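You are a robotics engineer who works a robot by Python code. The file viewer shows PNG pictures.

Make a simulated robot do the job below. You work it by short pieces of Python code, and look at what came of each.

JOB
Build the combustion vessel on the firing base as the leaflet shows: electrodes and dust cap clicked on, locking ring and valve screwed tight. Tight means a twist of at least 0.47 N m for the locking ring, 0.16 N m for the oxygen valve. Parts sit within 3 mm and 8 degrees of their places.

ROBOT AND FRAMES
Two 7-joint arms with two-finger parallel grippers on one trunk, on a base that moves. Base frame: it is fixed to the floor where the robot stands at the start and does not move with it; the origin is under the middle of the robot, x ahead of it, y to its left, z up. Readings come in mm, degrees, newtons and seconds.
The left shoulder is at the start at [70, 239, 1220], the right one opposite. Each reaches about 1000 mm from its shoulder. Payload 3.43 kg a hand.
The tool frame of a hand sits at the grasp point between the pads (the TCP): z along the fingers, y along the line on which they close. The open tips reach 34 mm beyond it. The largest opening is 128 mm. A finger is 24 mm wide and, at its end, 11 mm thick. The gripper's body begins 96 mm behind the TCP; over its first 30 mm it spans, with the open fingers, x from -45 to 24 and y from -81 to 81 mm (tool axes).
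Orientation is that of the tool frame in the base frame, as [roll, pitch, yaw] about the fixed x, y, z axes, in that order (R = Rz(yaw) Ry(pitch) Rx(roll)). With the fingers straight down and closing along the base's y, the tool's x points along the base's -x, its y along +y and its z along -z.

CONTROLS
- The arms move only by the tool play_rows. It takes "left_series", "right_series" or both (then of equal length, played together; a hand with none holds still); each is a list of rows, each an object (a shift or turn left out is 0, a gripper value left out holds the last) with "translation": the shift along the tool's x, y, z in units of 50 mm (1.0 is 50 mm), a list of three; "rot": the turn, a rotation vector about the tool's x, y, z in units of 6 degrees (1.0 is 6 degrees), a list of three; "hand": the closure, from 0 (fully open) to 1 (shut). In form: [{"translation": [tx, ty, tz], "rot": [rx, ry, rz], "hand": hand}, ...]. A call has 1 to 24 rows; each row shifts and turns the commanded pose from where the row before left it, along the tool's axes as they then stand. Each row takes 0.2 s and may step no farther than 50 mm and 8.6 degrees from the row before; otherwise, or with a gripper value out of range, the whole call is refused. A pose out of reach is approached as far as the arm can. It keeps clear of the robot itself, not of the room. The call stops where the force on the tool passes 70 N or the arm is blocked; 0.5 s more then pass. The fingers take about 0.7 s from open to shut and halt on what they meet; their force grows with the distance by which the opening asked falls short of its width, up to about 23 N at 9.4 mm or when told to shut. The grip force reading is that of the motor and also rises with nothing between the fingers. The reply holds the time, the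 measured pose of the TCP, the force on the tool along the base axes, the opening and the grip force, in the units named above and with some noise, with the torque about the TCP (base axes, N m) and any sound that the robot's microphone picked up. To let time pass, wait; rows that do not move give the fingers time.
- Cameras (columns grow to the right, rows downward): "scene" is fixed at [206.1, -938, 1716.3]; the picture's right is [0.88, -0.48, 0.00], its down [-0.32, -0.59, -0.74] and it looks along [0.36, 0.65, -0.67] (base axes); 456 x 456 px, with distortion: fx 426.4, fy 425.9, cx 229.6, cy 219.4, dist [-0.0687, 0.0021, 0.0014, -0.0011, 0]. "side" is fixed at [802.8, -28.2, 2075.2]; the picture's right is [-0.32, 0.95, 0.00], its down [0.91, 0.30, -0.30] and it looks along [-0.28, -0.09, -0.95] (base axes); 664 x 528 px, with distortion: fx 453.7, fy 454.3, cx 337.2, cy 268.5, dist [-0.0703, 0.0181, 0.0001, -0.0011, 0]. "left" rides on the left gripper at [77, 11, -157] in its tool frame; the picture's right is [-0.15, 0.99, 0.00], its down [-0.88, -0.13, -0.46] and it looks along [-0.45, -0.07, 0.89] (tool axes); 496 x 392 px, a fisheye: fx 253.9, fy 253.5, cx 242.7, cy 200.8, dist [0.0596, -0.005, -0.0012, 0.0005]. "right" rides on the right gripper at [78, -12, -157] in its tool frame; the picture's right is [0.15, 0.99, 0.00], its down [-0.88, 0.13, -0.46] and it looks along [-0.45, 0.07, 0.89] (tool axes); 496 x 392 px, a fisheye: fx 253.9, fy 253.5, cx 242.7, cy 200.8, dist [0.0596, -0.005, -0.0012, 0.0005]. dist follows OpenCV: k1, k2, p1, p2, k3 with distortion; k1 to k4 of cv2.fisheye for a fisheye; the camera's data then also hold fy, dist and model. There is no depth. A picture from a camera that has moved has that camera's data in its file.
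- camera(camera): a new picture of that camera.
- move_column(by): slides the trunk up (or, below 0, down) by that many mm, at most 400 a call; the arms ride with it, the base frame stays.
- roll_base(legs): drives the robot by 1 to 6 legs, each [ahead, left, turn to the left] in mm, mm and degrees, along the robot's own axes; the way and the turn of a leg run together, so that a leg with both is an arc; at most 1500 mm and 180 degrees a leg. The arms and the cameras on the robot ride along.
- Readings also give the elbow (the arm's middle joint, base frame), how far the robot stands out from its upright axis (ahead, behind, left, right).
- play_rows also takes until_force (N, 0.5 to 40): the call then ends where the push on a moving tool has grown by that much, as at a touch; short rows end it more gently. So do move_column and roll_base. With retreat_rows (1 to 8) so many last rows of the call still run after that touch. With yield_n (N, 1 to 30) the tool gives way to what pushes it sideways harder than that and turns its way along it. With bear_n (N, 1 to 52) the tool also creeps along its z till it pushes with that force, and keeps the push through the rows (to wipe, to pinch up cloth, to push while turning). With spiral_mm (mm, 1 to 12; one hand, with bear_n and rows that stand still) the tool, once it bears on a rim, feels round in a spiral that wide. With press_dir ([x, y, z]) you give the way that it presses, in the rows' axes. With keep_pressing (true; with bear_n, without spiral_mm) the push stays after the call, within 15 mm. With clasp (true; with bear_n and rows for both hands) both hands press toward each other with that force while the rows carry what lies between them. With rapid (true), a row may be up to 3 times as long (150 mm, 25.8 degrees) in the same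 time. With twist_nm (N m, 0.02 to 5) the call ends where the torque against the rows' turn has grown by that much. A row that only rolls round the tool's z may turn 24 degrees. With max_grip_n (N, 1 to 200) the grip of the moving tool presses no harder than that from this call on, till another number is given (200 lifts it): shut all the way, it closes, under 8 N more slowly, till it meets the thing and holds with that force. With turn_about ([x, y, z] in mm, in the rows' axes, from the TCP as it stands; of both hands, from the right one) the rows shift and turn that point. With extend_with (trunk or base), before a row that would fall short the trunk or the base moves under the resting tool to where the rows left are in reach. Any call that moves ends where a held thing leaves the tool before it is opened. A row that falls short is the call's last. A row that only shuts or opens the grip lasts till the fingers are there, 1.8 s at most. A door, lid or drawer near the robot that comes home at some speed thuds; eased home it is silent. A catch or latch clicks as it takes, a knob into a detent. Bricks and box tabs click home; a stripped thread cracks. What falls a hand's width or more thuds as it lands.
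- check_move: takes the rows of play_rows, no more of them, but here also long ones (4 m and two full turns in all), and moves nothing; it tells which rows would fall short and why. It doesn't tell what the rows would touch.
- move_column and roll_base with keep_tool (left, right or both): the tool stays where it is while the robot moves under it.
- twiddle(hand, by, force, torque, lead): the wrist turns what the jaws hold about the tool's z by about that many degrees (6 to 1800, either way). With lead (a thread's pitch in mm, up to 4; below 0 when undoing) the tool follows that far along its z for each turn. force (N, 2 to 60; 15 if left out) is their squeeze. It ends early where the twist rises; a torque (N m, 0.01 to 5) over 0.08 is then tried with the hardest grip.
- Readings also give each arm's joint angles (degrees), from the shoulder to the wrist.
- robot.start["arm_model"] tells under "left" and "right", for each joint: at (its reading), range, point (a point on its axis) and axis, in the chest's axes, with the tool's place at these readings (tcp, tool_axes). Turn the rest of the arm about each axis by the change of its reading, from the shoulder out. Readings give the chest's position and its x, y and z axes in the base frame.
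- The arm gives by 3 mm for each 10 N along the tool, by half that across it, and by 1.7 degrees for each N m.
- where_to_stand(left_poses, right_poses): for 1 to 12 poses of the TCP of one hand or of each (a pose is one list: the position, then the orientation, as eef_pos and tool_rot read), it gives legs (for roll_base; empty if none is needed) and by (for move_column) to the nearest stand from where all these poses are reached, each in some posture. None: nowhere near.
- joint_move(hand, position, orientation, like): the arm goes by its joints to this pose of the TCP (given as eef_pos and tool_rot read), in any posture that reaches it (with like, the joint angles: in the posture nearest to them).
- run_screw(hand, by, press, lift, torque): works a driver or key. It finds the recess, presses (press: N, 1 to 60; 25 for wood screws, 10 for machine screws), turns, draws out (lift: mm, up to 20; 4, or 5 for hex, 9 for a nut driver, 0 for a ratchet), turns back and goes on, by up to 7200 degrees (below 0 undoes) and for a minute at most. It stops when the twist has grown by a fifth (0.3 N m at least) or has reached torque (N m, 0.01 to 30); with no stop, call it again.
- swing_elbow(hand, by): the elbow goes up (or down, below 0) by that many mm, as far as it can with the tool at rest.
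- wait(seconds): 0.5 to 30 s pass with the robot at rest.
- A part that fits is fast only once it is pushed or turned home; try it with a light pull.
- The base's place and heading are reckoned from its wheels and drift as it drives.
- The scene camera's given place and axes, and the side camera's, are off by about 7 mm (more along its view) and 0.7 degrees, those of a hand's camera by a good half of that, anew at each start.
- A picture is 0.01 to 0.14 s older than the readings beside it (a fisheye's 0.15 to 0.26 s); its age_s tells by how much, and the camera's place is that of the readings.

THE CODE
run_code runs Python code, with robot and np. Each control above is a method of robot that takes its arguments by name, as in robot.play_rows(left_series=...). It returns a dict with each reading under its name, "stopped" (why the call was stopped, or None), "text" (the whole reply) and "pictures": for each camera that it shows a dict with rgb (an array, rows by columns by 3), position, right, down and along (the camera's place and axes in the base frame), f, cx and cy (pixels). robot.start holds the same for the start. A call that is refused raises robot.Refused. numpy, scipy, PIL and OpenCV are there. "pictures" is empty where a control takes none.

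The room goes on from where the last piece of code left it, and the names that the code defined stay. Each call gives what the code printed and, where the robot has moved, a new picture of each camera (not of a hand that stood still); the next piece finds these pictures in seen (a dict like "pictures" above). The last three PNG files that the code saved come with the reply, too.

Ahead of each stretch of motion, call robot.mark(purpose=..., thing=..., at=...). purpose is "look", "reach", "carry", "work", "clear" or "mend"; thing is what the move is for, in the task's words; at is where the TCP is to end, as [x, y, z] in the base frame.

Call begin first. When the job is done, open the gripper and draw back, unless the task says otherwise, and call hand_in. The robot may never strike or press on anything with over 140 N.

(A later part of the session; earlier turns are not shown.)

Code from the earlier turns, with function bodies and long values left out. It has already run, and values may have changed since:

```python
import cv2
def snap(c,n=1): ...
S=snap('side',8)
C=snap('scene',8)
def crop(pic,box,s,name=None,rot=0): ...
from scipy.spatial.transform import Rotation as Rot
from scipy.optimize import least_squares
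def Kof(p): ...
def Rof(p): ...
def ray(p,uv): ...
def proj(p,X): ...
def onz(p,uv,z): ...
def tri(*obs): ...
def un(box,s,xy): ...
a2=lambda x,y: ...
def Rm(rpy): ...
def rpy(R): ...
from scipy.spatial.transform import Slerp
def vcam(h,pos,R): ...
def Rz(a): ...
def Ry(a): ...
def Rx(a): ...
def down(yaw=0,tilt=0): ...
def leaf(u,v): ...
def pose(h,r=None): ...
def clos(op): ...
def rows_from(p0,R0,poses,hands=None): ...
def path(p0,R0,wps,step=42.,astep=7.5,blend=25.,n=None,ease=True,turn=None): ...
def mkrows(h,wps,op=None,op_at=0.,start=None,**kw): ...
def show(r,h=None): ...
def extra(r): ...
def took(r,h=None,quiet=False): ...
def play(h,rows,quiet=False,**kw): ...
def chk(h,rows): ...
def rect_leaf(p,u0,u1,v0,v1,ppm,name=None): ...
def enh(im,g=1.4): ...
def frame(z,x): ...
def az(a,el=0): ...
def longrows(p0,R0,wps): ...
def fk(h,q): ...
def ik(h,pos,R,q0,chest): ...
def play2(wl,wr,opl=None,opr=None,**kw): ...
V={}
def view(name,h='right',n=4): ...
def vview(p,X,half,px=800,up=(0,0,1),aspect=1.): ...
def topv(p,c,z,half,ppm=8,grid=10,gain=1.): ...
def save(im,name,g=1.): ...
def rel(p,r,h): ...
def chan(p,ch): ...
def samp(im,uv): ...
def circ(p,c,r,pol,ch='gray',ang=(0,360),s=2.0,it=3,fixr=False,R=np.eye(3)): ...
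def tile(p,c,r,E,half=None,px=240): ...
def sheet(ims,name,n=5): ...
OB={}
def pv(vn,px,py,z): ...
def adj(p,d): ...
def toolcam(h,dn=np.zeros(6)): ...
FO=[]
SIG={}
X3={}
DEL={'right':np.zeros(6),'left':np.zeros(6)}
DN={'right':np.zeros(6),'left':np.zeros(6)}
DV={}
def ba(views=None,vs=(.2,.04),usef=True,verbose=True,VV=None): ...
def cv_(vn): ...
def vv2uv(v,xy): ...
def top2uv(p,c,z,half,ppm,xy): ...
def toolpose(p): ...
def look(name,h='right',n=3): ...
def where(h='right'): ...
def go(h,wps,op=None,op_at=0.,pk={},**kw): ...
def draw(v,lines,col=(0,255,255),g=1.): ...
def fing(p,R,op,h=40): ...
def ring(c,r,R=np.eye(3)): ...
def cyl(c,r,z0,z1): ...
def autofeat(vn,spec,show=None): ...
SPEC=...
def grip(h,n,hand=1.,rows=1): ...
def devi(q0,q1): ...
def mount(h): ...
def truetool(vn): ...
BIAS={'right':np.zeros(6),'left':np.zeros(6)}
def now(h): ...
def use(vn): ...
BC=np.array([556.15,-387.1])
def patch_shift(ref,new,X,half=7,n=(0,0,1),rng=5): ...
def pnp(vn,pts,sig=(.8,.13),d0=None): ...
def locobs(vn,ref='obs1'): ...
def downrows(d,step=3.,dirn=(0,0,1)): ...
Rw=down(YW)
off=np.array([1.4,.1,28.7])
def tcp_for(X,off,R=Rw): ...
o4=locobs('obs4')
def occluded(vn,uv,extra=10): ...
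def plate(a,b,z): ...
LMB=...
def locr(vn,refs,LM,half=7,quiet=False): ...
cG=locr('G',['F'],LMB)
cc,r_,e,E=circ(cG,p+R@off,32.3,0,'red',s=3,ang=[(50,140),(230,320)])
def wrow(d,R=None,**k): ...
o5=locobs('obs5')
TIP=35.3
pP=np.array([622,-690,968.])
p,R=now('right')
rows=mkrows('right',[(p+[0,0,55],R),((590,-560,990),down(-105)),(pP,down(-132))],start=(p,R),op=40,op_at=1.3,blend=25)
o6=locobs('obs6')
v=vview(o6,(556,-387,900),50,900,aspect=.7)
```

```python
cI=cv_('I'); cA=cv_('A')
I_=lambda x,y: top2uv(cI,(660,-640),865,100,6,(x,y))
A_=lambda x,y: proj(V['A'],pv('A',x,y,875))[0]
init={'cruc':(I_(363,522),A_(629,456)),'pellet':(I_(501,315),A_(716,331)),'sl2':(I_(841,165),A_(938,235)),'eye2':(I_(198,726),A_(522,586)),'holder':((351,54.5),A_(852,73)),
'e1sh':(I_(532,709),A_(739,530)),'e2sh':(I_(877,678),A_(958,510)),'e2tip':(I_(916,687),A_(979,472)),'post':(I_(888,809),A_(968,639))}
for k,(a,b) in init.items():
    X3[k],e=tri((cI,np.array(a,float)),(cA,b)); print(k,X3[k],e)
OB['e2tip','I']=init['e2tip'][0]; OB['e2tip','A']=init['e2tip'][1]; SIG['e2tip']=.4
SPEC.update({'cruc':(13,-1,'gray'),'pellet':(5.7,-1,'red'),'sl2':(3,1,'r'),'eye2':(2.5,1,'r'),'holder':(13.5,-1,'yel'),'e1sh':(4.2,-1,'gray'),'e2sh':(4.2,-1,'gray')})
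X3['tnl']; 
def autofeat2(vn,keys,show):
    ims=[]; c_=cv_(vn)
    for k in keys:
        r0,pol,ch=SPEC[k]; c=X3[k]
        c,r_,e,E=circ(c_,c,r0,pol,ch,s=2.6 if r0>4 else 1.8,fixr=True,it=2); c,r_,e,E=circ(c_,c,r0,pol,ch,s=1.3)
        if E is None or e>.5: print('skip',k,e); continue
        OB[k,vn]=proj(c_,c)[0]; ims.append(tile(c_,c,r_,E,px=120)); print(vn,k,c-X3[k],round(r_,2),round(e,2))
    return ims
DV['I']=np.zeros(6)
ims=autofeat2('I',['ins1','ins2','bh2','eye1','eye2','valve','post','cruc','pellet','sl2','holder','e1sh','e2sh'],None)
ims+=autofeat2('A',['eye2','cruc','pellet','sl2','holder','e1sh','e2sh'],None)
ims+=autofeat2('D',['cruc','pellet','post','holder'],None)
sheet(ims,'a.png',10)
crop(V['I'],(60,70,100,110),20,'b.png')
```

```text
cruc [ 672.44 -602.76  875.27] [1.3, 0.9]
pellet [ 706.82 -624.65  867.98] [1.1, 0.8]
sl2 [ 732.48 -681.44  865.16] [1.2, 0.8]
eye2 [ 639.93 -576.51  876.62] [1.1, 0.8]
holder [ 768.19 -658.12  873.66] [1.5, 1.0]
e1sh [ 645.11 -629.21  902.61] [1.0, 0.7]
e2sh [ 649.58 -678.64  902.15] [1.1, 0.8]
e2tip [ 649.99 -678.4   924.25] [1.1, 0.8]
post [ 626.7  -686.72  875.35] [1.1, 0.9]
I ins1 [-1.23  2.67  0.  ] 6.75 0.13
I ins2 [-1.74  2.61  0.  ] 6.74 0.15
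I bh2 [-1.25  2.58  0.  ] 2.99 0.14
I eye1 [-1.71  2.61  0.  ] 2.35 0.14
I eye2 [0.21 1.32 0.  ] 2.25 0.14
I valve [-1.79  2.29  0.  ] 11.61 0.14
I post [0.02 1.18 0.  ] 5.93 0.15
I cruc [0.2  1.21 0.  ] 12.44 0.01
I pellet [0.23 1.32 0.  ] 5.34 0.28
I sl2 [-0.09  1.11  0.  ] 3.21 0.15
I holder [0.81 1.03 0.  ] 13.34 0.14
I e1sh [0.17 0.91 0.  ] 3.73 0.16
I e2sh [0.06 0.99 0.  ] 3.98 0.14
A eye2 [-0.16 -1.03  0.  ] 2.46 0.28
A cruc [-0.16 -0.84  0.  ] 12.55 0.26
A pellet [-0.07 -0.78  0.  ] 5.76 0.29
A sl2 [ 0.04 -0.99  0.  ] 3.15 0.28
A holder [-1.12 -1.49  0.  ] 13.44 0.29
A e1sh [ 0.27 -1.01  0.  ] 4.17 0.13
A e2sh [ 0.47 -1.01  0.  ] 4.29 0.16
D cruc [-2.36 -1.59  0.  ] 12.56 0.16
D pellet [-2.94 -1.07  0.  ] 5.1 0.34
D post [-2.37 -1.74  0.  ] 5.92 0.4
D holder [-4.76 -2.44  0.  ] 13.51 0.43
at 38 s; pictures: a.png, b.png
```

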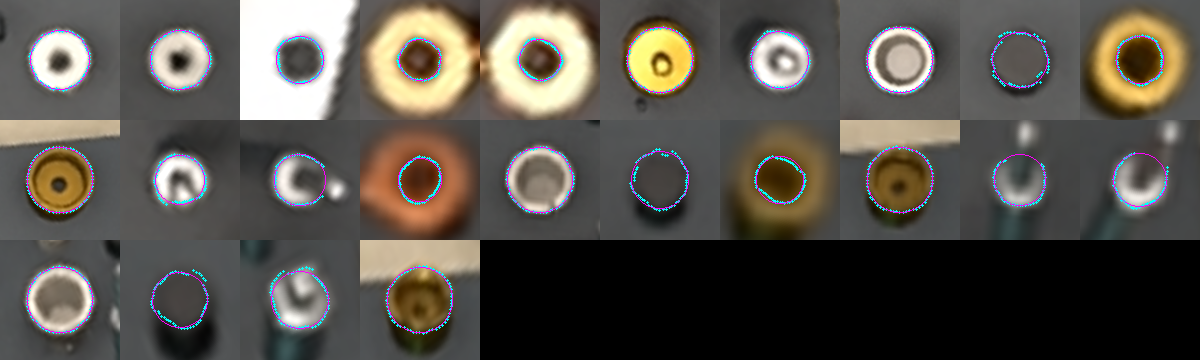

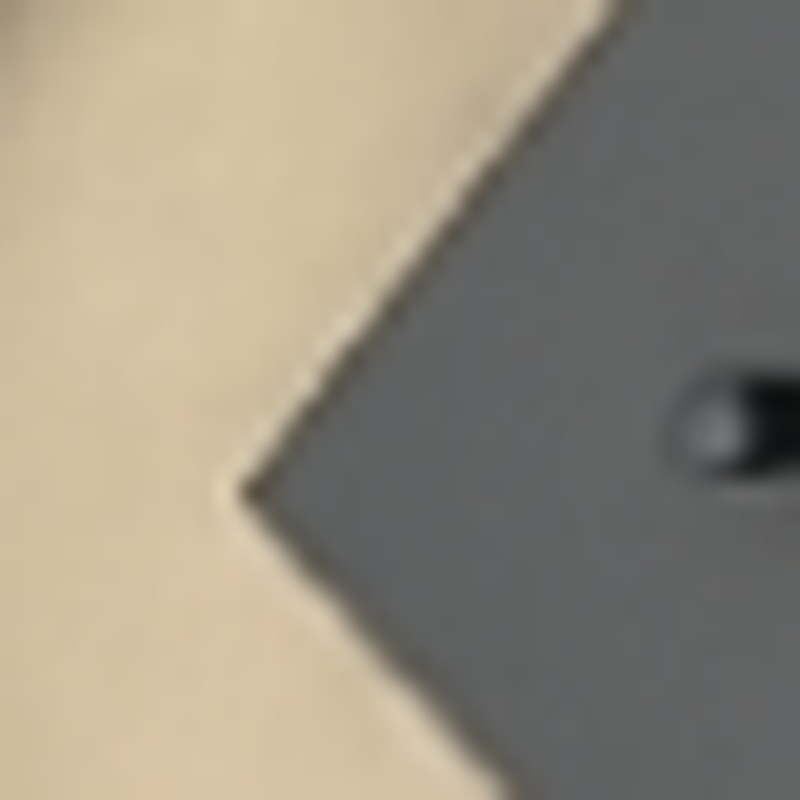

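```python
OB['tnl','I']=un((60,70),20,(232,490)); SIG.update({'pellet':.5,'holder':.4,('holder','D'):1.,('post','D'):.6,('post','B'):1.,('post','A'):.25,('post','I'):.25,'e1sh':.4,'e2sh':.4})
SAMEZ=[('snr','sfr',.3),('snr','snl',.3),('snr','sfl',.3),('bh1','bh2',.2),('ins1','ins2',.2),('tnl','tnr',.4),('eye1','eye2',.3),('e1sh','e2sh',.4),('e1tip','e2tip',.4),('pRt','pLt',.3),('pRb','pLb',.3),('pRb','pCb',.3)]
SAMEXY=[('pRt','pRb'),('pLt','pLb'),('pCt','pCb'),('e1tip','e1sh'),('e2tip','e2sh')]
def ba(views=None,vs=(.9,.13),verbose=True):
    ob={k:v for k,v in OB.items() if views is None or k[1] in views}
    cnt={}
    for (f,vn) in ob: cnt[f]=cnt.get(f,0)+1
    fs=[f for f in cnt if cnt[f]>1]; ob={k:v for k,v in ob.items() if k[0] in fs}; vn_=sorted({k[1] for k in ob})
    X0=[X3[f] if f in X3 else tri(*[(V[k[1]],v) for k,v in ob.items() if k[0]==f])[0] for f in fs]
    x0=np.r_[DEL['right'],DEL['left'],DN['right'],DN['left'],0,0,np.ravel([DV.get(v,np.zeros(6)) for v in vn_]),np.ravel(X0)]
    byv={vn:[(fs.index(k[0]),v,SIG.get(k,SIG.get(k[0],.25)),k) for k,v in ob.items() if k[1]==vn] for vn in vn_}
    def f(x,det=False):
        d={'right':x[:6],'left':x[6:12]}; dn={'right':x[12:18],'left':x[18:24]}; fz,fw=x[24:26]; dv=x[26:26+6*len(vn_)].reshape(-1,6); X=x[26+6*len(vn_):].reshape(-1,3)
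        res=[]; info={}
        for i,vn in enumerate(vn_):
            c=adj(adj(V[vn],dv[i]),d[V[vn]['hand']]); L_=byv[vn]; e=proj(c,X[[l[0] for l in L_]])-np.array([l[1] for l in L_])
            res.append((e/np.array([l[2] for l in L_])[:,None]).ravel())
            for l,ee in zip(L_,e): info[l[3]]=ee
        ms={h:adj(toolcam(h,dn[h]),d[h]) for h in d}
        for i,(h,op,sx,sy,uv) in enumerate(FO):
            e=proj(ms[h],[sx*(12+fw),sy*op/2,34+fz])[0]-uv; res.append(e/.5); info['F',i]=e
        pr=[np.r_[d[h][:3]/3,d[h][3:]/.35,dn[h][:3]/.4,dn[h][3:]/.06] for h in d]+[[fz/.5,fw/.5],(dv/np.array([vs[0]]*3+[vs[1]]*3)).ravel()]
        pr+=[[(X[fs.index(a),2]-X[fs.index(b),2])/s] for a,b,s in SAMEZ if a in fs and b in fs]+[(X[fs.index(a),:2]-X[fs.index(b),:2])/.15 for a,b in SAMEXY if a in fs and b in fs]
        if det: return info,d,dn,dv,X,(fz,fw)
        r_=np.concatenate(res); r_=np.sign(r_)*np.sqrt(2*4*(np.sqrt(1+r_**2/4)-1))
        return np.concatenate([r_]+pr)
    o=least_squares(f,x0,x_scale='jac',max_nfev=25); info,d,dn,dv,X,ff=f(o.x,True)
    sd=np.sqrt(np.diag(np.linalg.inv(o.jac.T@o.jac)))
    for h in d: DEL[h]=d[h].copy(); DN[h]=dn[h].copy()
    for i,vn in enumerate(vn_): DV[vn]=dv[i].copy()
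    for i,k in enumerate(fs): X3[k]=X[i].copy()
    print('cost',round(o.cost,1),'n',len(ob),'right',d['right'],'sd',sd[:6],'left',d['left'],'finger',np.round(ff,2),'mount',mount('right')['position'])
    if verbose:
        for i,vn in enumerate(vn_): print(vn,dv[i])
        for i,k in enumerate(fs): print(k,X[i],{kk[1]:np.round(v,1).tolist() for kk,v in info.items() if kk[0]==k and np.abs(v).max()>.45})
    return o
o=ba()
for vn in ('A','B','C','D','F','I'):
    print(vn,'read-true',V[vn]['read'][0]-truetool(vn)[0],Rot.from_matrix(V[vn]['read'][1]@truetool(vn)[1].T).as_rotvec(degrees=True),'cam-true',toolpose(V[vn])[0]-truetool(vn)[0],Rot.from_matrix(toolpose(V[vn])[1]@truetool(vn)[1].T).as_rotvec(degrees=True))
```

```text
cost 23.4 n 101 right [ 0.8   0.39  2.68  0.2   0.05 -0.01] sd [0.61 0.68 0.74 0.14 0.13 0.11] left [ 1.15 -0.81 -1.62  0.14 -0.19 -0.09] finger [-0.09 -0.27] mount [  75.97  -11.18 -154.54]
A [-0.2  -0.6   0.74  0.04  0.1  -0.01]
B [ 0.28  0.91 -0.14  0.08 -0.05  0.07]
C [-0.35 -0.29 -0.54 -0.    0.03 -0.08]
D [ 0.83 -0.63 -0.36 -0.13 -0.08 -0.07]
F [-0.78 -0.19 -0.67 -0.04  0.04  0.06]
I [ 1.    0.15  0.54  0.04 -0.09 -0.06]
obs1 [ 0.1  -0.07 -0.15  0.02 -0.03 -0.01]
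oring [ 564.67 -560.09  862.97] {}
ins1 [ 712.5  -598.28  862.19] {}
ins2 [ 677.   -662.3   862.18] {}
bh1 [ 689.29 -518.59  857.08] {}
bh2 [ 677.77 -558.94  857.05] {}
eye1 [ 637.18 -534.25  872.59] {}
cap [ 777.77 -597.08  866.91] {}
snr [ 498.29 -463.62  866.32] {}
valve [ 613.78 -641.01  871.29] {}
post [ 627.62 -687.72  872.27] {'B': [-0.2, 0.5]}
ycup [ 685.39 -441.08  866.99] {}
sfr [ 633.1  -444.29  866.3 ] {}
tnl [ 501.99 -517.89  854.5 ] {}
tnr [ 519.97 -715.85  854.39] {'obs1': [-0.5, -0.1]}
e1tip [ 646.32 -629.62  921.38] {}
pRt [ 558.89 -407.42  918.62] {}
pRb [ 558.88 -407.46  903.93] {'A': [0.5, 0.1]}
pCt [ 555.92 -386.93  914.29] {}
pCb [ 555.92 -386.95  903.85] {}
pLt [ 552.89 -366.48  918.69] {}
pLb [ 552.88 -366.48  903.97] {}
sfl [ 614.   -310.09  866.16] {}
snl [ 479.27 -329.51  866.35] {}
gcup [ 526.95 -257.67  869.52] {}
e2tip [ 650.91 -679.34  921.41] {}
eye2 [ 641.07 -576.1   872.59] {}
cruc [ 674.02 -602.68  871.15] {}
pellet [ 709.06 -624.69  863.24] {}
sl2 [ 734.3  -682.28  862.54] {}
holder [ 774.22 -659.86  863.9 ] {}
e1sh [ 646.31 -629.63  899.97] {}
e2sh [ 650.88 -679.35  899.98] {}
A read-true [-1.   -0.11  1.38] [0.01 0.09 0.06] cam-true [0.16 0.51 0.88] [0.09 0.03 0.06]
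B read-true [0.33 1.15 0.21] [ 0.01 -0.04 -0.02] cam-true [-0.69  0.82 -0.66] [ 0.08  0.04 -0.08]
C read-true [ 0.46 -0.93  0.55] [ 0.17 -0.15  0.05] cam-true [ 0.56 -0.37 -0.35] [-0.01  0.01  0.09]
D read-true [ 1.04 -1.72 -0.72] [-0.09  0.12  0.12] cam-true [-0.72 -1.35  0.15] [-0.16  0.06  0.02]
F read-true [ 2.12 -1.13  1.22] [ 0.08 -0.1  -0.04] cam-true [ 1.03 -0.3  -0.46] [-0.02 -0.07 -0.04]
I read-true [-0.59  1.2   0.87] [ 0.04 -0.04 -0.09] cam-true [-0.8   1.1   0.37] [0.09 0.07 0.02]
at 38 s; pictures: none, as the robot has not moved
```

```python
BC=np.mean([X3[k][:2] for k in ('pRb','pLb','pCb')]+[np.mean([X3[k][:2] for k in ('snr','sfr','sfl','snl')],0)],0); print(BC)
PR=X3['pRb'][:2].copy(); PL=X3['pLb'][:2].copy(); ZB=903.9; ZT=854.3
cO=cv_('obs1')
LMO=[X3[k] for k in ('snr','sfr','sfl','tnl','ycup')]+[onz(cO,uv,z) for uv,z in [((398,111),863),((371,211),877),((305,205),854),((302,124),863),((476,196),867),((470,150),867),((352,80),865),((335,108),865),((322,35),890),((305,75),890)]]
LMB=[X3[k] for k in ('snl','sfl','snr','sfr')]+[plate(s*78,t*78,863.5) for s in(-1,1) for t in(-1,1)]+[X3['gcup']+[a,b,0] for a,b in((0,-15),(15,0),(-15,0))]+[plate(65*np.cos(a),65*np.sin(a),868) for a in np.radians([0,30,60,90,120,150,180,210,330])]
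BIAS['right']=DV['G'].copy(); locr('G',['F'],LMB); BIAS['right']=DV['H'].copy(); locr('H',['G'],LMB)
p,R=use('I'); where()
Rg=down(-132); g=tcp_for([*X3['post'][:2],860],[1,0,TIP],Rg); print(g)
robot.mark(purpose='reach',thing='steel post',at=list(g))
r=go('right',[(g+[0,0,50],Rg),(g,Rg)],op=24,pk=dict(step=20,blend=10))
look('J')
LMT=[X3[k] for k in ('ins1','ins2','bh1','bh2','eye1','eye2','valve','cruc','pellet','sl2','holder','cap','tnl','ycup')]
cJ=locr('J',['I'],LMT,half=9); p,R=use('J'); where()
print('post in tool',(X3['post']-p)@R)
v=vview(cJ,X3['post'],30,800,up=R[:,0]); draw(v,fing(p,R,24)+cyl(X3['post'],6,ZT,X3['post'][2]),g=1.3).save('a.png')
```

```text
[ 555.96 -386.94]
G n 11 res 0.25 1.98 dv [ 0.36  0.89  1.3   0.13 -0.01 -0.04]
H n 11 res 0.1 0.79 dv [-0.37  0.59 -0.26  0.05  0.07 -0.02]
right TCP by camera [ 623.99 -690.    968.23] tilt/yaw [  -0.1     0.14 -131.71] reading-cam [-0.59  1.2   0.87]
[ 626.95 -688.46  895.3 ]
right t 38.9 pos [627.7, -686.3, 895.6] rot [179.8, 0.1, 47.5] F [-0.7, 0.4, 0.2] T [0.0, 0.02, 0.02] op 23.8 g 0.0
  >> right joints allow a turn about the tool's z of: [180.0, -160.0]
right TCP by camera [ 627.73 -687.36  896.38] tilt/yaw [   0.3     0.02 -132.28] reading-cam [-0.03  1.06 -0.78]
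J n 8 res 0.18 0.47 dv [ 0.39  0.54 -2.36 -0.06  0.09 -0.03]
right TCP by camera [ 627.45 -685.68  899.  ] tilt/yaw [   0.11    0.1  -132.33] reading-cam [ 0.25 -0.62 -3.4 ]
post in tool [-1.44  1.45 26.73]
at 39 s; pictures: scene, right, side, a.png
```

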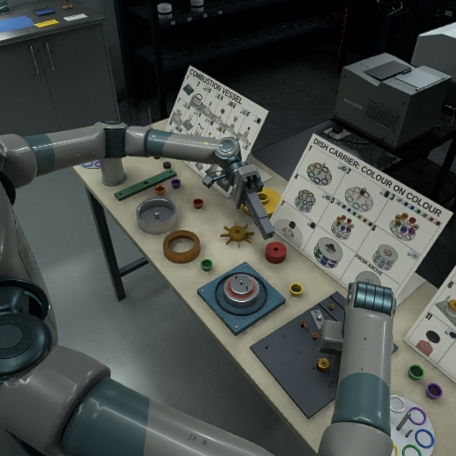

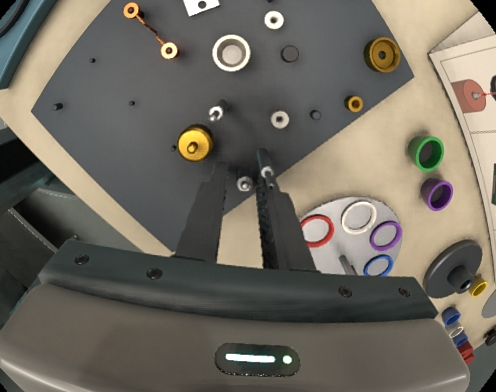

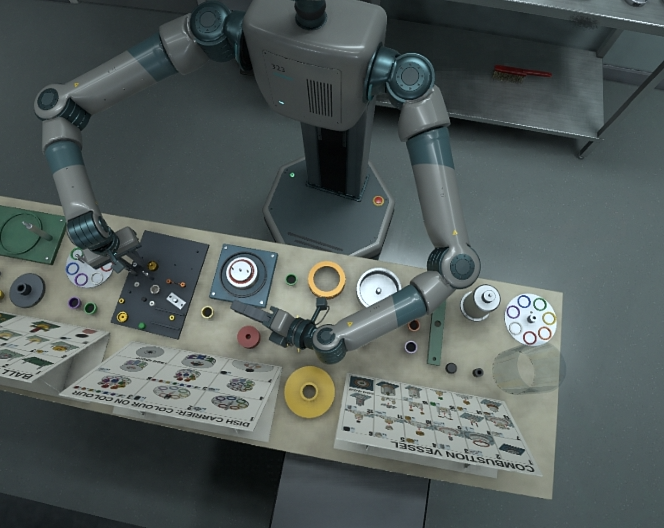

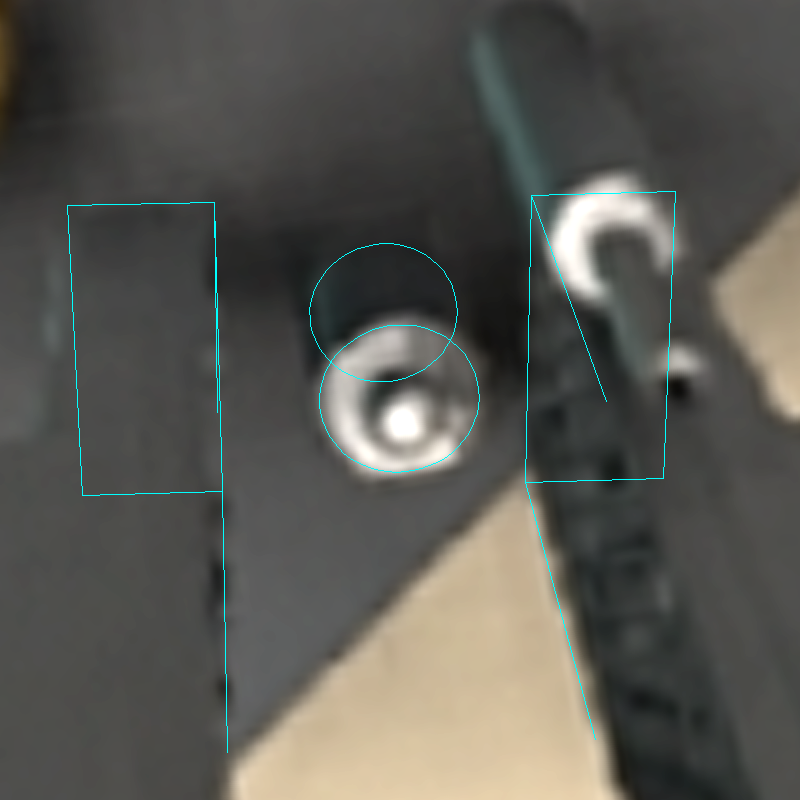

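```python
for i in range(3):
    p_=view('t','right',1); print(p_['age_s'],p_['position'],np.abs(p_['f64']-V['J']['f64']).mean()); V['t']['op']=24
    locr('t',['I'],LMT,half=9); print(truetool('t')[0])
r=took(robot.wait(seconds=.5),'right')
for i in range(2):
    p_=view('t','right',1); print(p_['age_s'],p_['position'],np.abs(p_['f64']-V['J']['f64']).mean()); V['t']['op']=24
    locr('t',['I'],LMT,half=9); print(truetool('t')[0])
```

```text
0.214 [ 669.5 -620.5 1053.5] 8.618606447955525
t n 8 res 0.17 0.47 dv [ 0.39  0.54 -2.34 -0.06  0.09 -0.03]
[ 627.45 -685.68  898.99]
0.214 [ 669.5 -620.5 1053.5] 3.638746594067735
t n 8 res 0.18 0.47 dv [ 0.38  0.54 -2.35 -0.06  0.09 -0.03]
[ 627.45 -685.68  898.99]
0.214 [ 669.5 -620.5 1053.5] 3.3324727068246656
t n 8 res 0.17 0.48 dv [ 0.4   0.54 -2.35 -0.06  0.09 -0.03]
[ 627.45 -685.68  898.99]
right t 39.4 pos [627.7, -686.3, 895.7] rot [179.8, 0.0, 47.5] F [0.0, 0.5, 0.6] T [0.0, -0.01, -0.02] op 23.8 g 0.1
0.226 [ 669.2 -620.5 1053.6] 9.519374954282789
t n 8 res 0.2 0.52 dv [ 0.38 -0.79  0.47 -0.05 -0.01 -0.07]
[ 627.53 -685.87  895.91]
0.226 [ 669.2 -620.5 1053.6] 9.219899787872139
t n 8 res 0.19 0.52 dv [ 0.38 -0.8   0.47 -0.05 -0.01 -0.07]
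[ 627.53 -685.87  895.9 ]
at 39 s; pictures: scene, side
```

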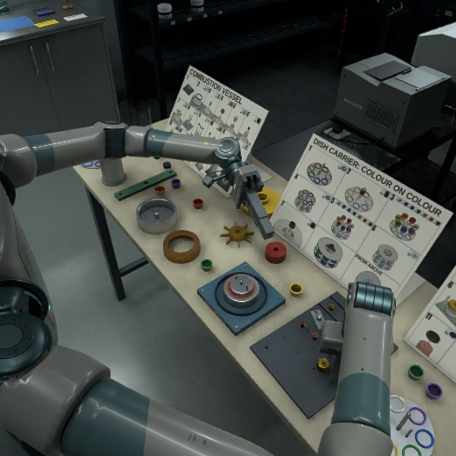

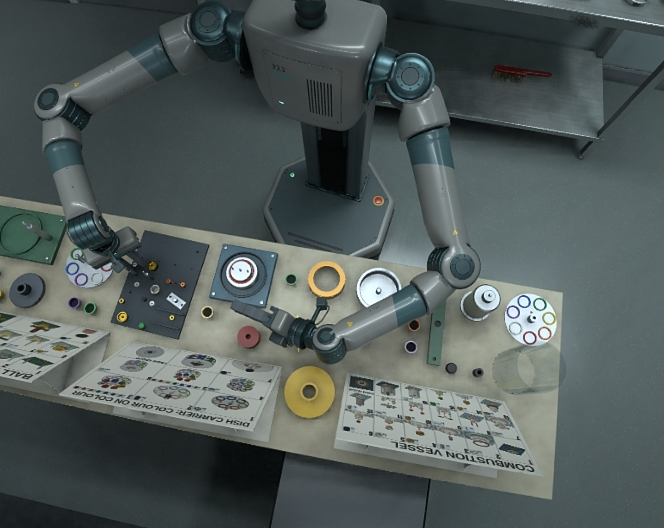

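```python
V['J']=V['t']; DV['J']=DV['t'].copy(); V['J']['read']=pose('right'); p,R=use('J')
d=(X3['post']-p)@R; print(d)
STILL=[{},{}]
def go(h,wps,op=None,op_at=0.,pk={},still=2,**kw):
    r=play(h,mkrows(h,wps,op=op,op_at=op_at,start=now(h),**pk)+[{}]*still,**kw); return r
def close(h,n,shift=(0,0,0)):
    rows=[{'translation':[float(x)/50 for x in shift]}] if np.linalg.norm(shift)>.25 else []
    return play(h,rows+[{'hand':1.}]+[{}],max_grip_n=n)
r=close('right',12,(0,d[1],0))
look('J2'); c=locr('J2',['J'],LMT,half=9); p,R=use('J2')
cc,r_,e,E=circ(c,X3['post'],5.9,-1,'gray',s=1.5); offP=(cc-p)@R; print('post top in tool',offP,r_,e)
v=vview(c,X3['post'],20,500,up=R[:,0]); draw(v,fing(p,R,12)+cyl(cc,6,ZT,cc[2]),g=1.3).save('a.png')
```

```text
[-1.38  1.21 23.63]
right t 40.7 pos [626.8, -686.9, 896.4] rot [179.9, 0.1, 47.5] F [-0.2, -0.3, -0.1] T [0.01, 0.01, -0.04] op 12.4 g 12.3
  >> right joints allow a turn about the tool's z of: [180.0, -160.0]
J2 n 9 res 0.06 0.1 dv [ 0.32 -1.14 -2.01 -0.17 -0.14  0.07]
post top in tool [-0.29  0.06 23.23] 6.134583249865644 0.16991582204370104
at 41 s; pictures: scene, right, side, a.png
```

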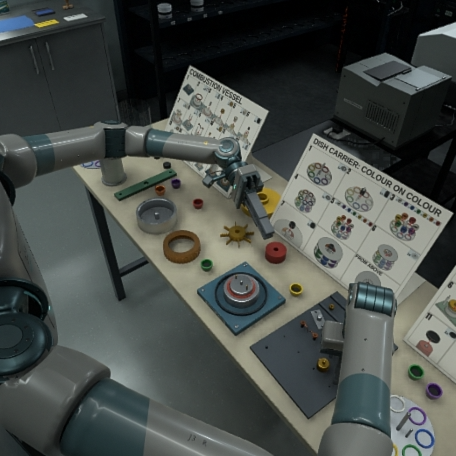

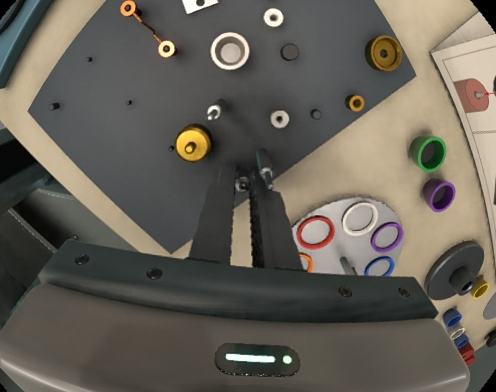

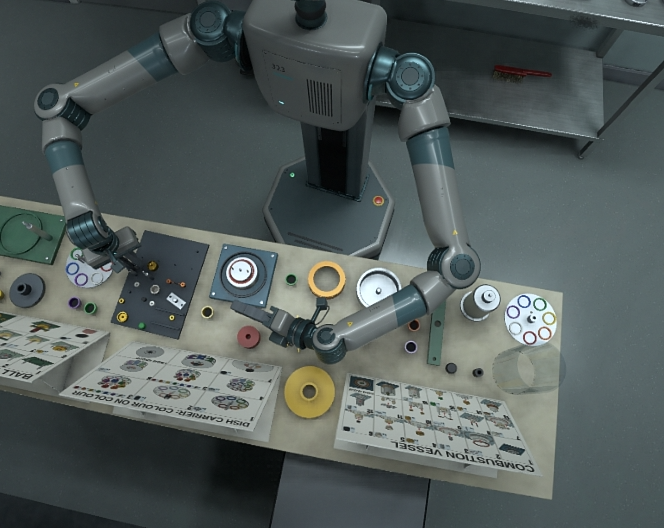

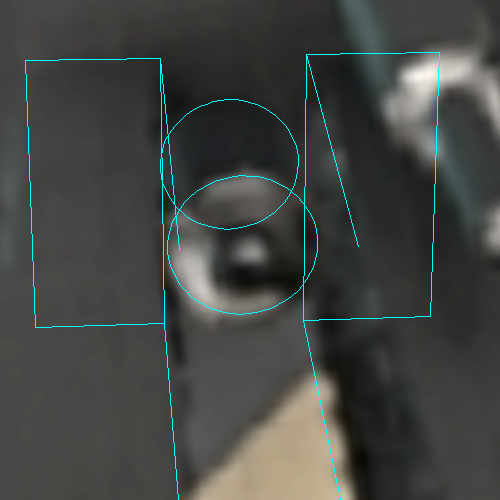

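```python
offB=offP+[0,0,18]
hv=tcp_for([*BC,921],offB)
robot.mark(purpose='carry',thing='steel post',at=list(tcp_for([*BC,ZB],offB)))
r=go('right',[(p-R[:,0]*4+[0,0,88],R),((580,-520,995),down(-100)),(hv+[0,0,28],Rw),(hv,Rw)],pk=dict(step=36,blend=22))
def pnp(vn,pts,sig=(1.3,.13),d0=None):
    h=V[vn]['hand']; X=np.array([a for a,b,c in pts]); U=np.array([b for a,b,c in pts]); s=np.array([c for a,b,c in pts])[:,None]
    def f(d):
        r_=((proj(adj(adj(V[vn],d),DEL[h]),X)-U)/s).ravel(); r_=np.sign(r_)*np.sqrt(4*np.log1p(r_**2/4))
        return np.r_[r_,d/np.array([sig[0]]*3+[sig[1]]*3)]
    o=least_squares(f,np.zeros(6) if d0 is None else d0); DV[vn]=o.x; V[vn]['pts']=pts; e=np.linalg.norm(proj(cv_(vn),X)-U,axis=1); return e
def both(name,refs=('F','G')):
    look(name); BIAS['right']=np.zeros(6); c=locr(name,list(refs),LMB); p,R=use(name); where()
    look('o'+name,'left'); o=locobs('o'+name); return c,o,p,R
c,o,p,R=both('K')
X=p+R@offB; print('post bottom',X,'err',X[:2]-BC)
def pins(): return cyl(PR,2,ZB,919)+cyl(PL,2,ZB,919)+cyl(BC,3,ZB,915)
def tcyl(p,R,o,r,h): return [ring(p+R@o,r,R),ring(p+R@(o-[0,0,h]),r,R)]
v=vview(c,[*BC,920],32,800,up=R[:,0]); save(v,'a.png',1.3); draw(v,pins()+tcyl(p,R,offB,6.2,18),g=1.3).save('a.png')
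v=vview(o,[*BC,922],30,800); draw(v,pins()+tcyl(p,R,offB,6.2,18)+fing(p,R,12.4),g=1.8).save('b.png')
```

```text
right t 44.8 pos [553.9, -388.3, 961.7] rot [180.0, 0.1, 98.0] F [-0.2, 0.4, -0.9] T [-0.04, -0.01, -0.02] op 12.4 g 12.6
  >> right joints allow a turn about the tool's z of: [190.0, -150.0]
K n 12 res 0.22 1.47 dv [ 0.39 -0.94  0.08 -0.06  0.03 -0.04]
right TCP by camera [ 553.79 -387.64  961.55] tilt/yaw [ -0.15  -0.17 -82.13] reading-cam [ 0.11 -0.66  0.15]
oK n 13 res 0.25 2.28 dv [ 1.92  1.26  0.28 -0.03 -0.03 -0.06] pos [ 603.28 -147.76 1029.31]
post bottom [ 553.8  -388.05  920.32] err [-2.16 -1.11]
at 45 s; pictures: scene, right, side, a.png, b.png
```

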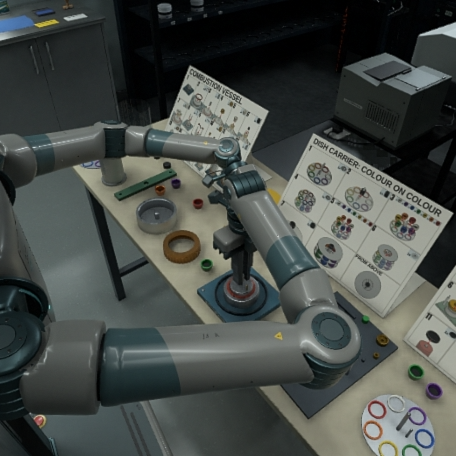

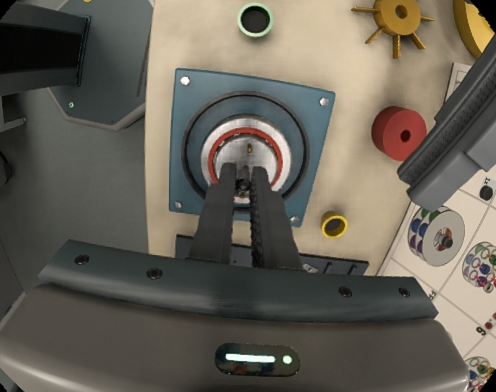

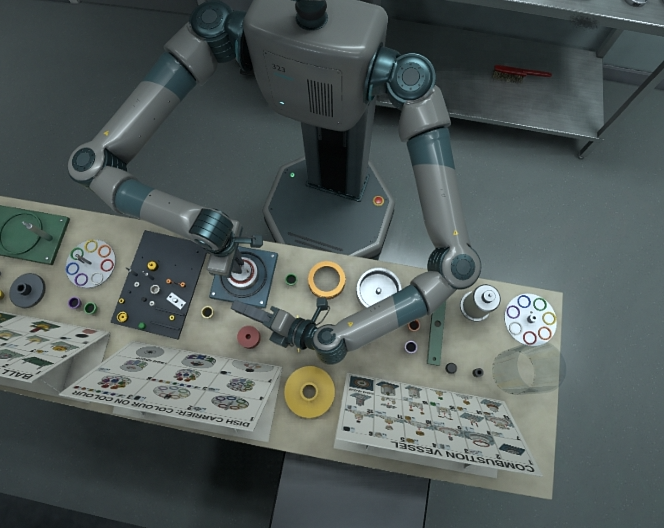

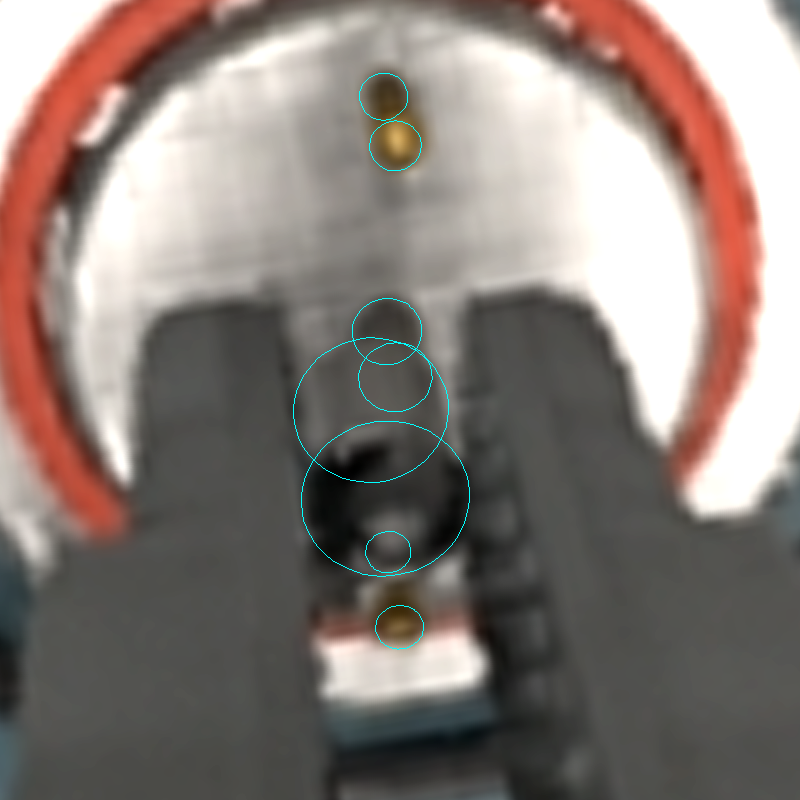

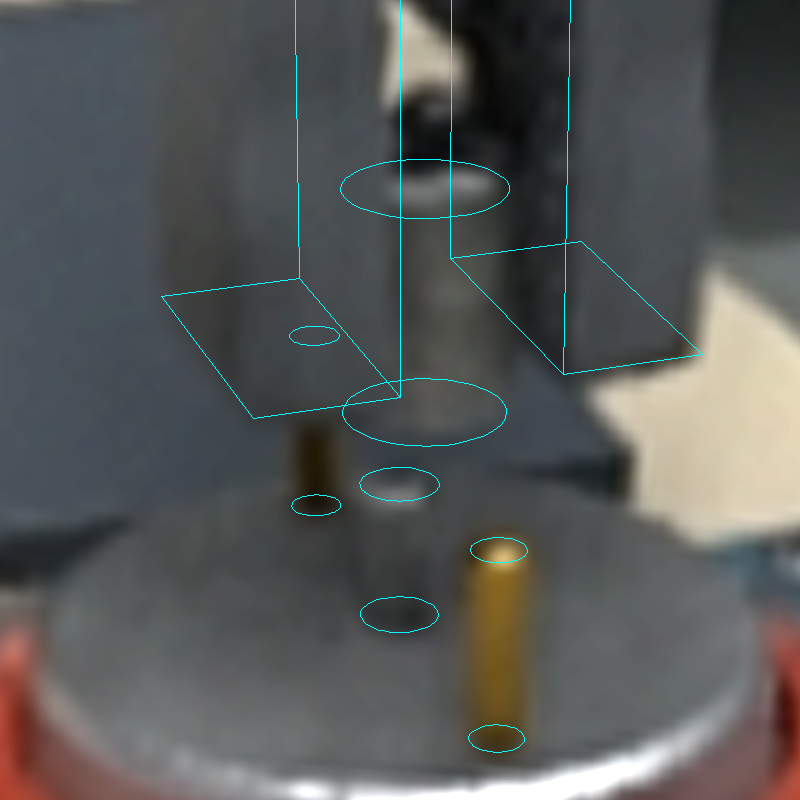

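```python
def nudge(X,off,Rt=None,h='right',n=1,still=2,**kw):
    p,R=now(h); Rt=R if Rt is None else Rt; q=tcp_for(X,off,Rt)
    sl=Slerp([0,1],Rot.from_matrix([R,Rt]))
    rows=rows_from(p,R,[(p+(q-p)*(i+1)/n,sl((i+1)/n).as_matrix()) for i in range(n)])
    return play(h,rows+[{}]*still,**kw)
r=nudge([*BC,917.5],offB,Rw)
c,o,p,R=both('K2',('K','F'))
X=p+R@offB; print('post bottom',X,'err',X[:2]-BC)
v=vview(o,[*BC,920],24,700); draw(v,pins()+tcyl(p,R,offB,6.2,18),g=1.8).save('b.png')
```

```text
right t 45.4 pos [556.7, -387.7, 958.5] rot [-179.9, 0.1, 98.4] F [-1.1, 0.4, 0.3] T [0.04, 0.02, 0.02] op 12.4 g 12.8
  >> right joints allow a turn about the tool's z of: [190.0, -150.0]
K2 n 16 res 0.2 1.47 dv [-1.11 -0.4  -0.56  0.    0.09  0.07]
right TCP by camera [ 555.75 -387.73  958.89] tilt/yaw [ -0.21  -0.19 -81.62] reading-cam [ 0.95  0.03 -0.39]
oK2 n 13 res 0.22 0.85 dv [ 1.59  1.24 -0.06 -0.05 -0.06 -0.05] pos [ 603.18 -147.65 1029.59]
post bottom [ 555.72 -388.17  917.66] err [-0.24 -1.23]
at 45 s; pictures: scene, right, side, b.png
```

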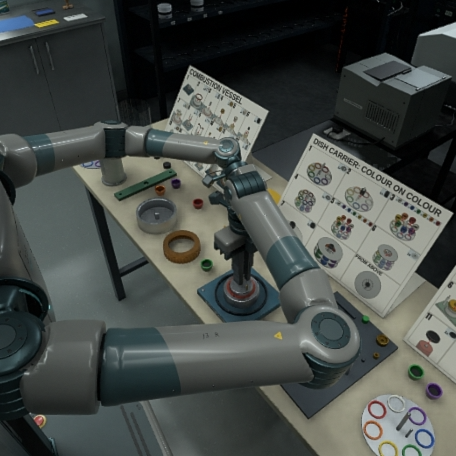

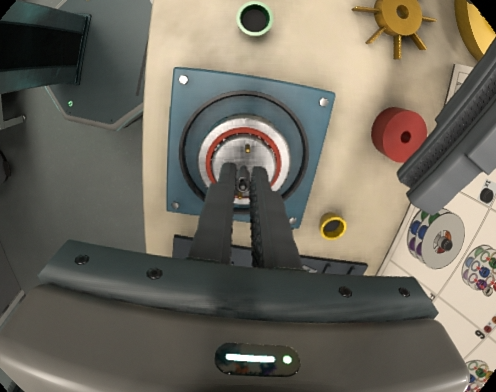

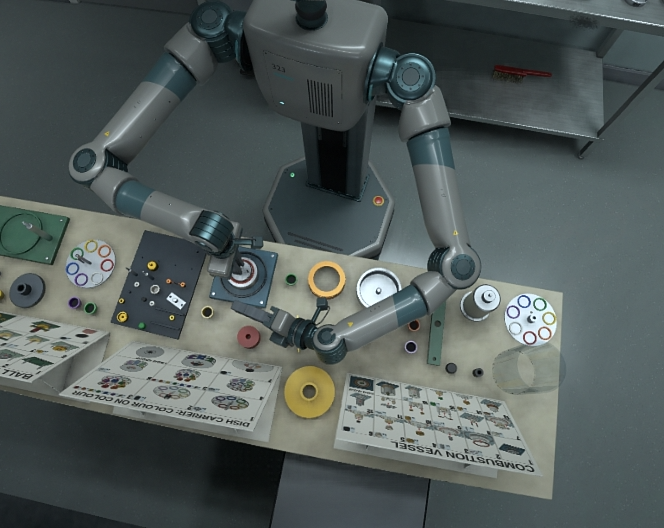

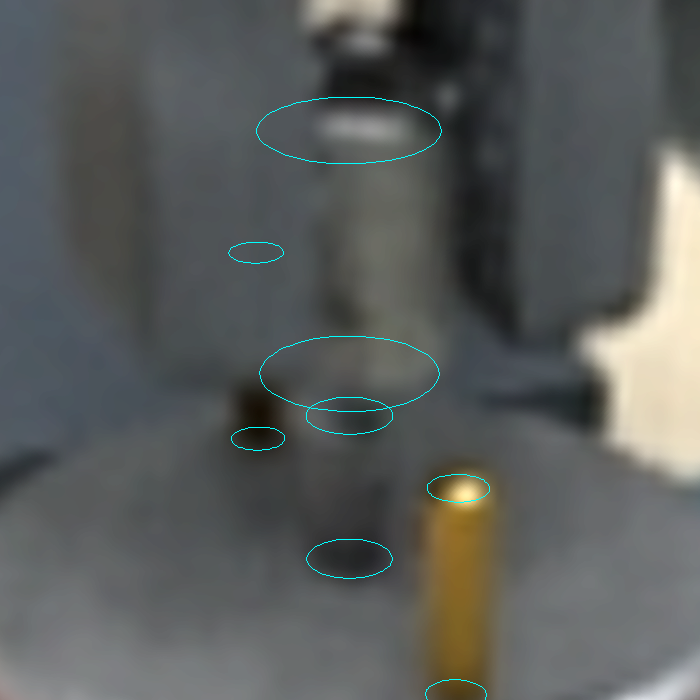

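```python
def insert(X,off,depth,f=4,step=1.5,h='right',gain=1.,**kw):
    p,R=now(h); e=(np.array(X,float)-(p+R@off))*gain; e[2]=0
    rows=[wrow(e,R)] if np.linalg.norm(e)>.15 else []
    n=int(np.ceil(depth/step)); rows+=[wrow([0,0,-depth/n],R)]*n
    r=play(h,rows,until_force=f,**kw)
    return took(robot.wait(seconds=.5),h)
r=insert([*BC,0],offB,16,gain=.9)
c,o,p,R=both('K3',('K2','G'))
X=p+R@offB; print('post bottom',X,'err',X[:2]-BC)
v=vview(o,[*BC,915],24,700); draw(v,pins()+tcyl(p,R,offB,6.2,18),g=1.8).save('b.png')
```

```text
right t 48.7 pos [557.3, -386.0, 944.5] rot [-179.9, 0.1, 98.4] F [0.3, -0.1, -0.6] T [-0.01, -0.01, 0.0] op 12.4 g 12.2
STOPPED stopped in row 12 (right hand): the force on the tool changed by as much as was asked; the commanded pose now lies on the row's line, as far along as the tool got
  >> right joints allow a turn about the tool's z of: [190.0, -150.0] | stopped in row 12 (right hand): the force on the tool changed by as much as was asked; the commanded pose now lies on the row's line, as far along as the tool got
right t 49.2 pos [557.2, -386.0, 944.5] rot [-179.9, 0.1, 98.4] F [-0.5, -0.2, -0.9] T [-0.01, 0.02, -0.02] op 12.4 g 12.4
K3 n 15 res 0.21 2.1 dv [ 0.   -0.53  0.93 -0.05 -0.04 -0.03]
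right TCP by camera [ 556.22 -386.62  943.64] tilt/yaw [ -0.1   -0.2  -81.57] reading-cam [0.98 0.62 0.86]
oK3 n 13 res 0.12 2.17 dv [ 1.62  1.29 -0.02 -0.05 -0.05 -0.04] pos [ 603.15 -147.67 1029.66]
post bottom [ 556.26 -387.05  902.41] err [ 0.3  -0.11]
at 49 s; pictures: scene, right, side, b.png
```

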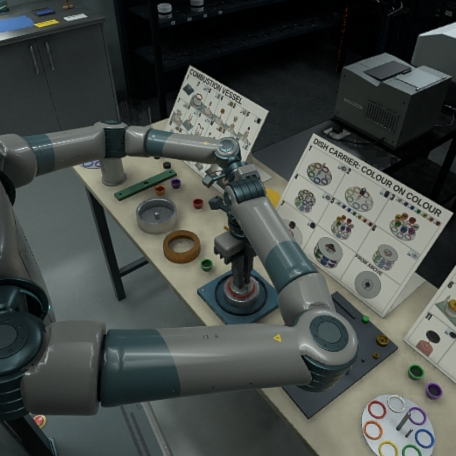

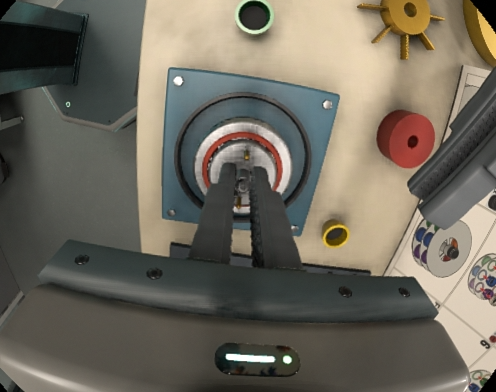

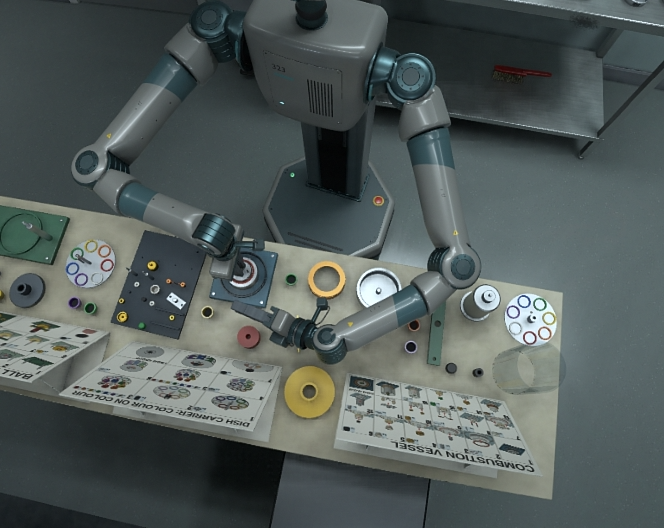

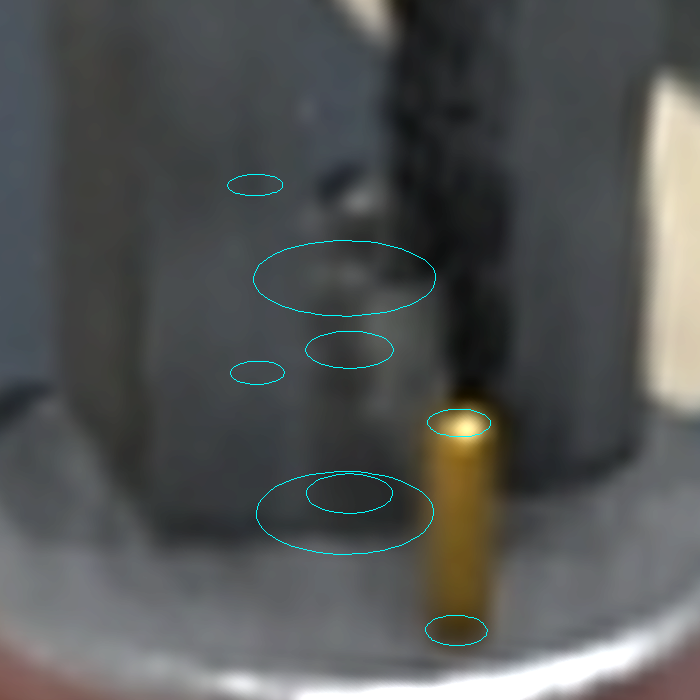

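```python
print('third leaflet corner',onz(cv_('I'),(393,53),850),onz(cv_('J'),(429,55),850), onz(cv_('I'),(470,215),850))
print('dish corner',onz(cv_('B'),(405.5,236),850),onz(cv_('B'),(462,90),850),onz(cv_('A'),(267.5,253.5),850))
print('tops',tri((S,(58,393)),(C,(452,211))),tri((S,(270,432)),(C,(314,134))))
crop(S,(0,290,300,450),4,'a.png')
```

```text
third leaflet corner [ 826.89 -681.21  850.  ] [ 822.94 -680.99  850.  ] [ 884.37 -968.06  850.  ]
dish corner [ 828.02 -609.66  850.  ] [ 798.96 -393.39  850.  ] [ 826.42 -610.27  850.  ]
tops (array([ 955.98, -578.26, 1128.1 ]), [3.5, 3.2]) (array([ 895.37, -148.58, 1103.96]), [4.2, 3.1])
at 49 s; pictures: a.png
```

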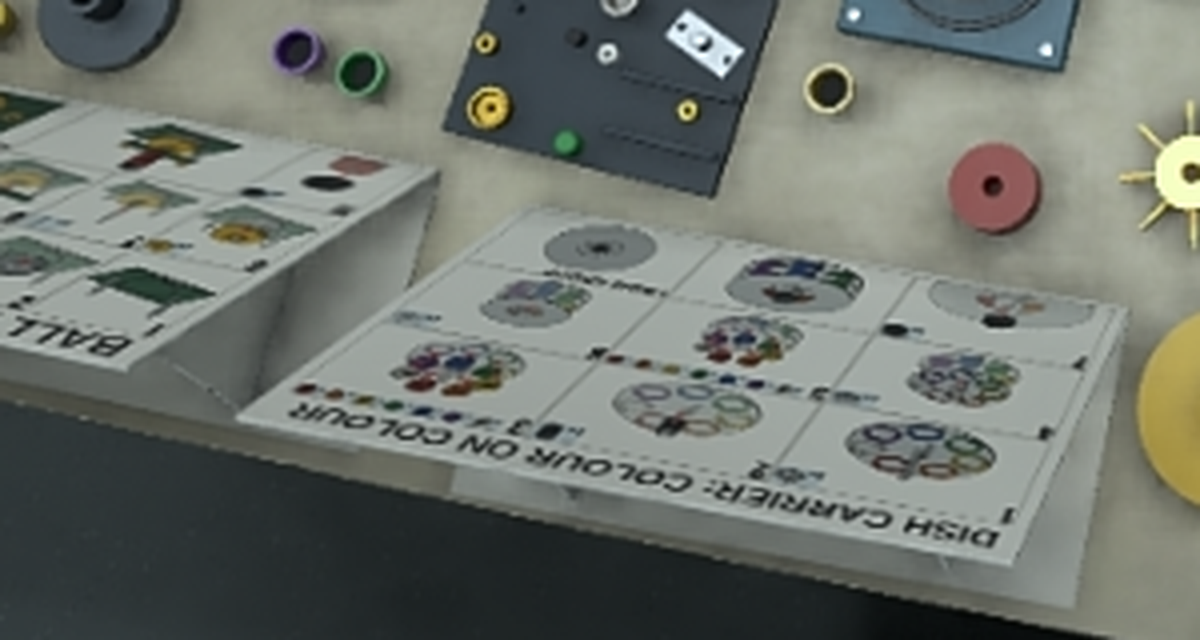

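```python
def release_and_go(thing,op1,nxt,wps,op2,lift=45,pk={}):
    p,R=now('right')
    robot.mark(purpose='clear',thing=thing,at=list(p+[0,0,lift]))
    play('right',[{'hand':clos(op1)},{}],quiet=True)
    robot.mark(purpose='reach',thing=nxt,at=list(wps[-1][0]))
    rows=mkrows('right',[(p+[0,0,lift],R)]+wps,start=(p,R),op=op2,op_at=1.2,**dict(dict(blend=22,step=38),**pk))
    return play('right',rows+STILL)
REM=set()
def lmt(): return [X3[k] for k in ('ins1','ins2','bh1','bh2','eye1','eye2','valve','cruc','pellet','sl2','holder','cap','tnl','tnr','ycup','sfr','snr') if k not in REM]+LMX
LMX=[onz(cv_('B'),uv,z) for uv,z in [((423.5,154),854.3),((359,206.5),858),((384.5,211),858),((381.5,145),858),((406,153.5),858),((453,207),868)]]
def nearest_refs(vn,refs):
    return sorted(refs,key=lambda k:np.linalg.norm(V[k]['position']-V[vn]['position']))
TREF=['I','J','B','C','A']
def trayview(name):
    look(name); BIAS['right']=np.zeros(6); c=locr(name,nearest_refs(name,TREF),lmt(),half=9); p,R=use(name); where(); return c,p,R
g=tcp_for([*X3['holder'][:2],857.5],[0,0,TIP])
r=release_and_go('steel post',20,'brass holder',[((680,-560,990),Rw),(g+[0,0,65],Rw),(g,Rw)],42)
REM.add('post')
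c,p,R=trayview('L')
cc,r_,e,E=circ(c,X3['holder'],13.4,-1,'yel',s=2); print('holder',cc,r_,e,'in tool',(cc-p)@R)
v=vview(c,X3['holder'],35,700,up=R[:,0]); draw(v,fing(p,R,42)+cyl(cc,r_,ZT,cc[2]),g=1.3).save('a.png')
look('oL','left'); o=locobs('oL'); v=vview(o,[*BC,915],24,700); draw(v,pins()+cyl(BC,6.2,ZB,ZB+17)+cyl(BC,2.5,ZB+17,ZB+22),g=1.6).save('b.png')
```

```text
right t 53.8 pos [775.5, -660.0, 894.2] rot [179.9, -0.3, 98.0] F [-0.4, 0.3, -0.1] T [0.01, -0.01, 0.02] op 42.3 g 0.1
  >> right joints allow a turn about the tool's z of: [250.0, -100.0]
L n 5 res 0.21 1.44 dv [ 0.11 -0.15 -0.1  -0.05 -0.04 -0.03]
right TCP by camera [ 774.49 -658.69  894.39] tilt/yaw [  0.03   0.22 -82.1 ] reading-cam [ 1.01 -1.31 -0.19]
holder [ 773.75 -660.5   863.9 ] 13.994201152043747 0.14657398154979856 in tool [-1.82 -1.   30.48]
oL n 14 res 0.12 0.58 dv [ 0.96  0.54  1.34 -0.06 -0.04 -0.04] pos [ 603.43 -148.52 1029.6 ]
at 54 s; pictures: scene, right, side, a.png, b.png
```

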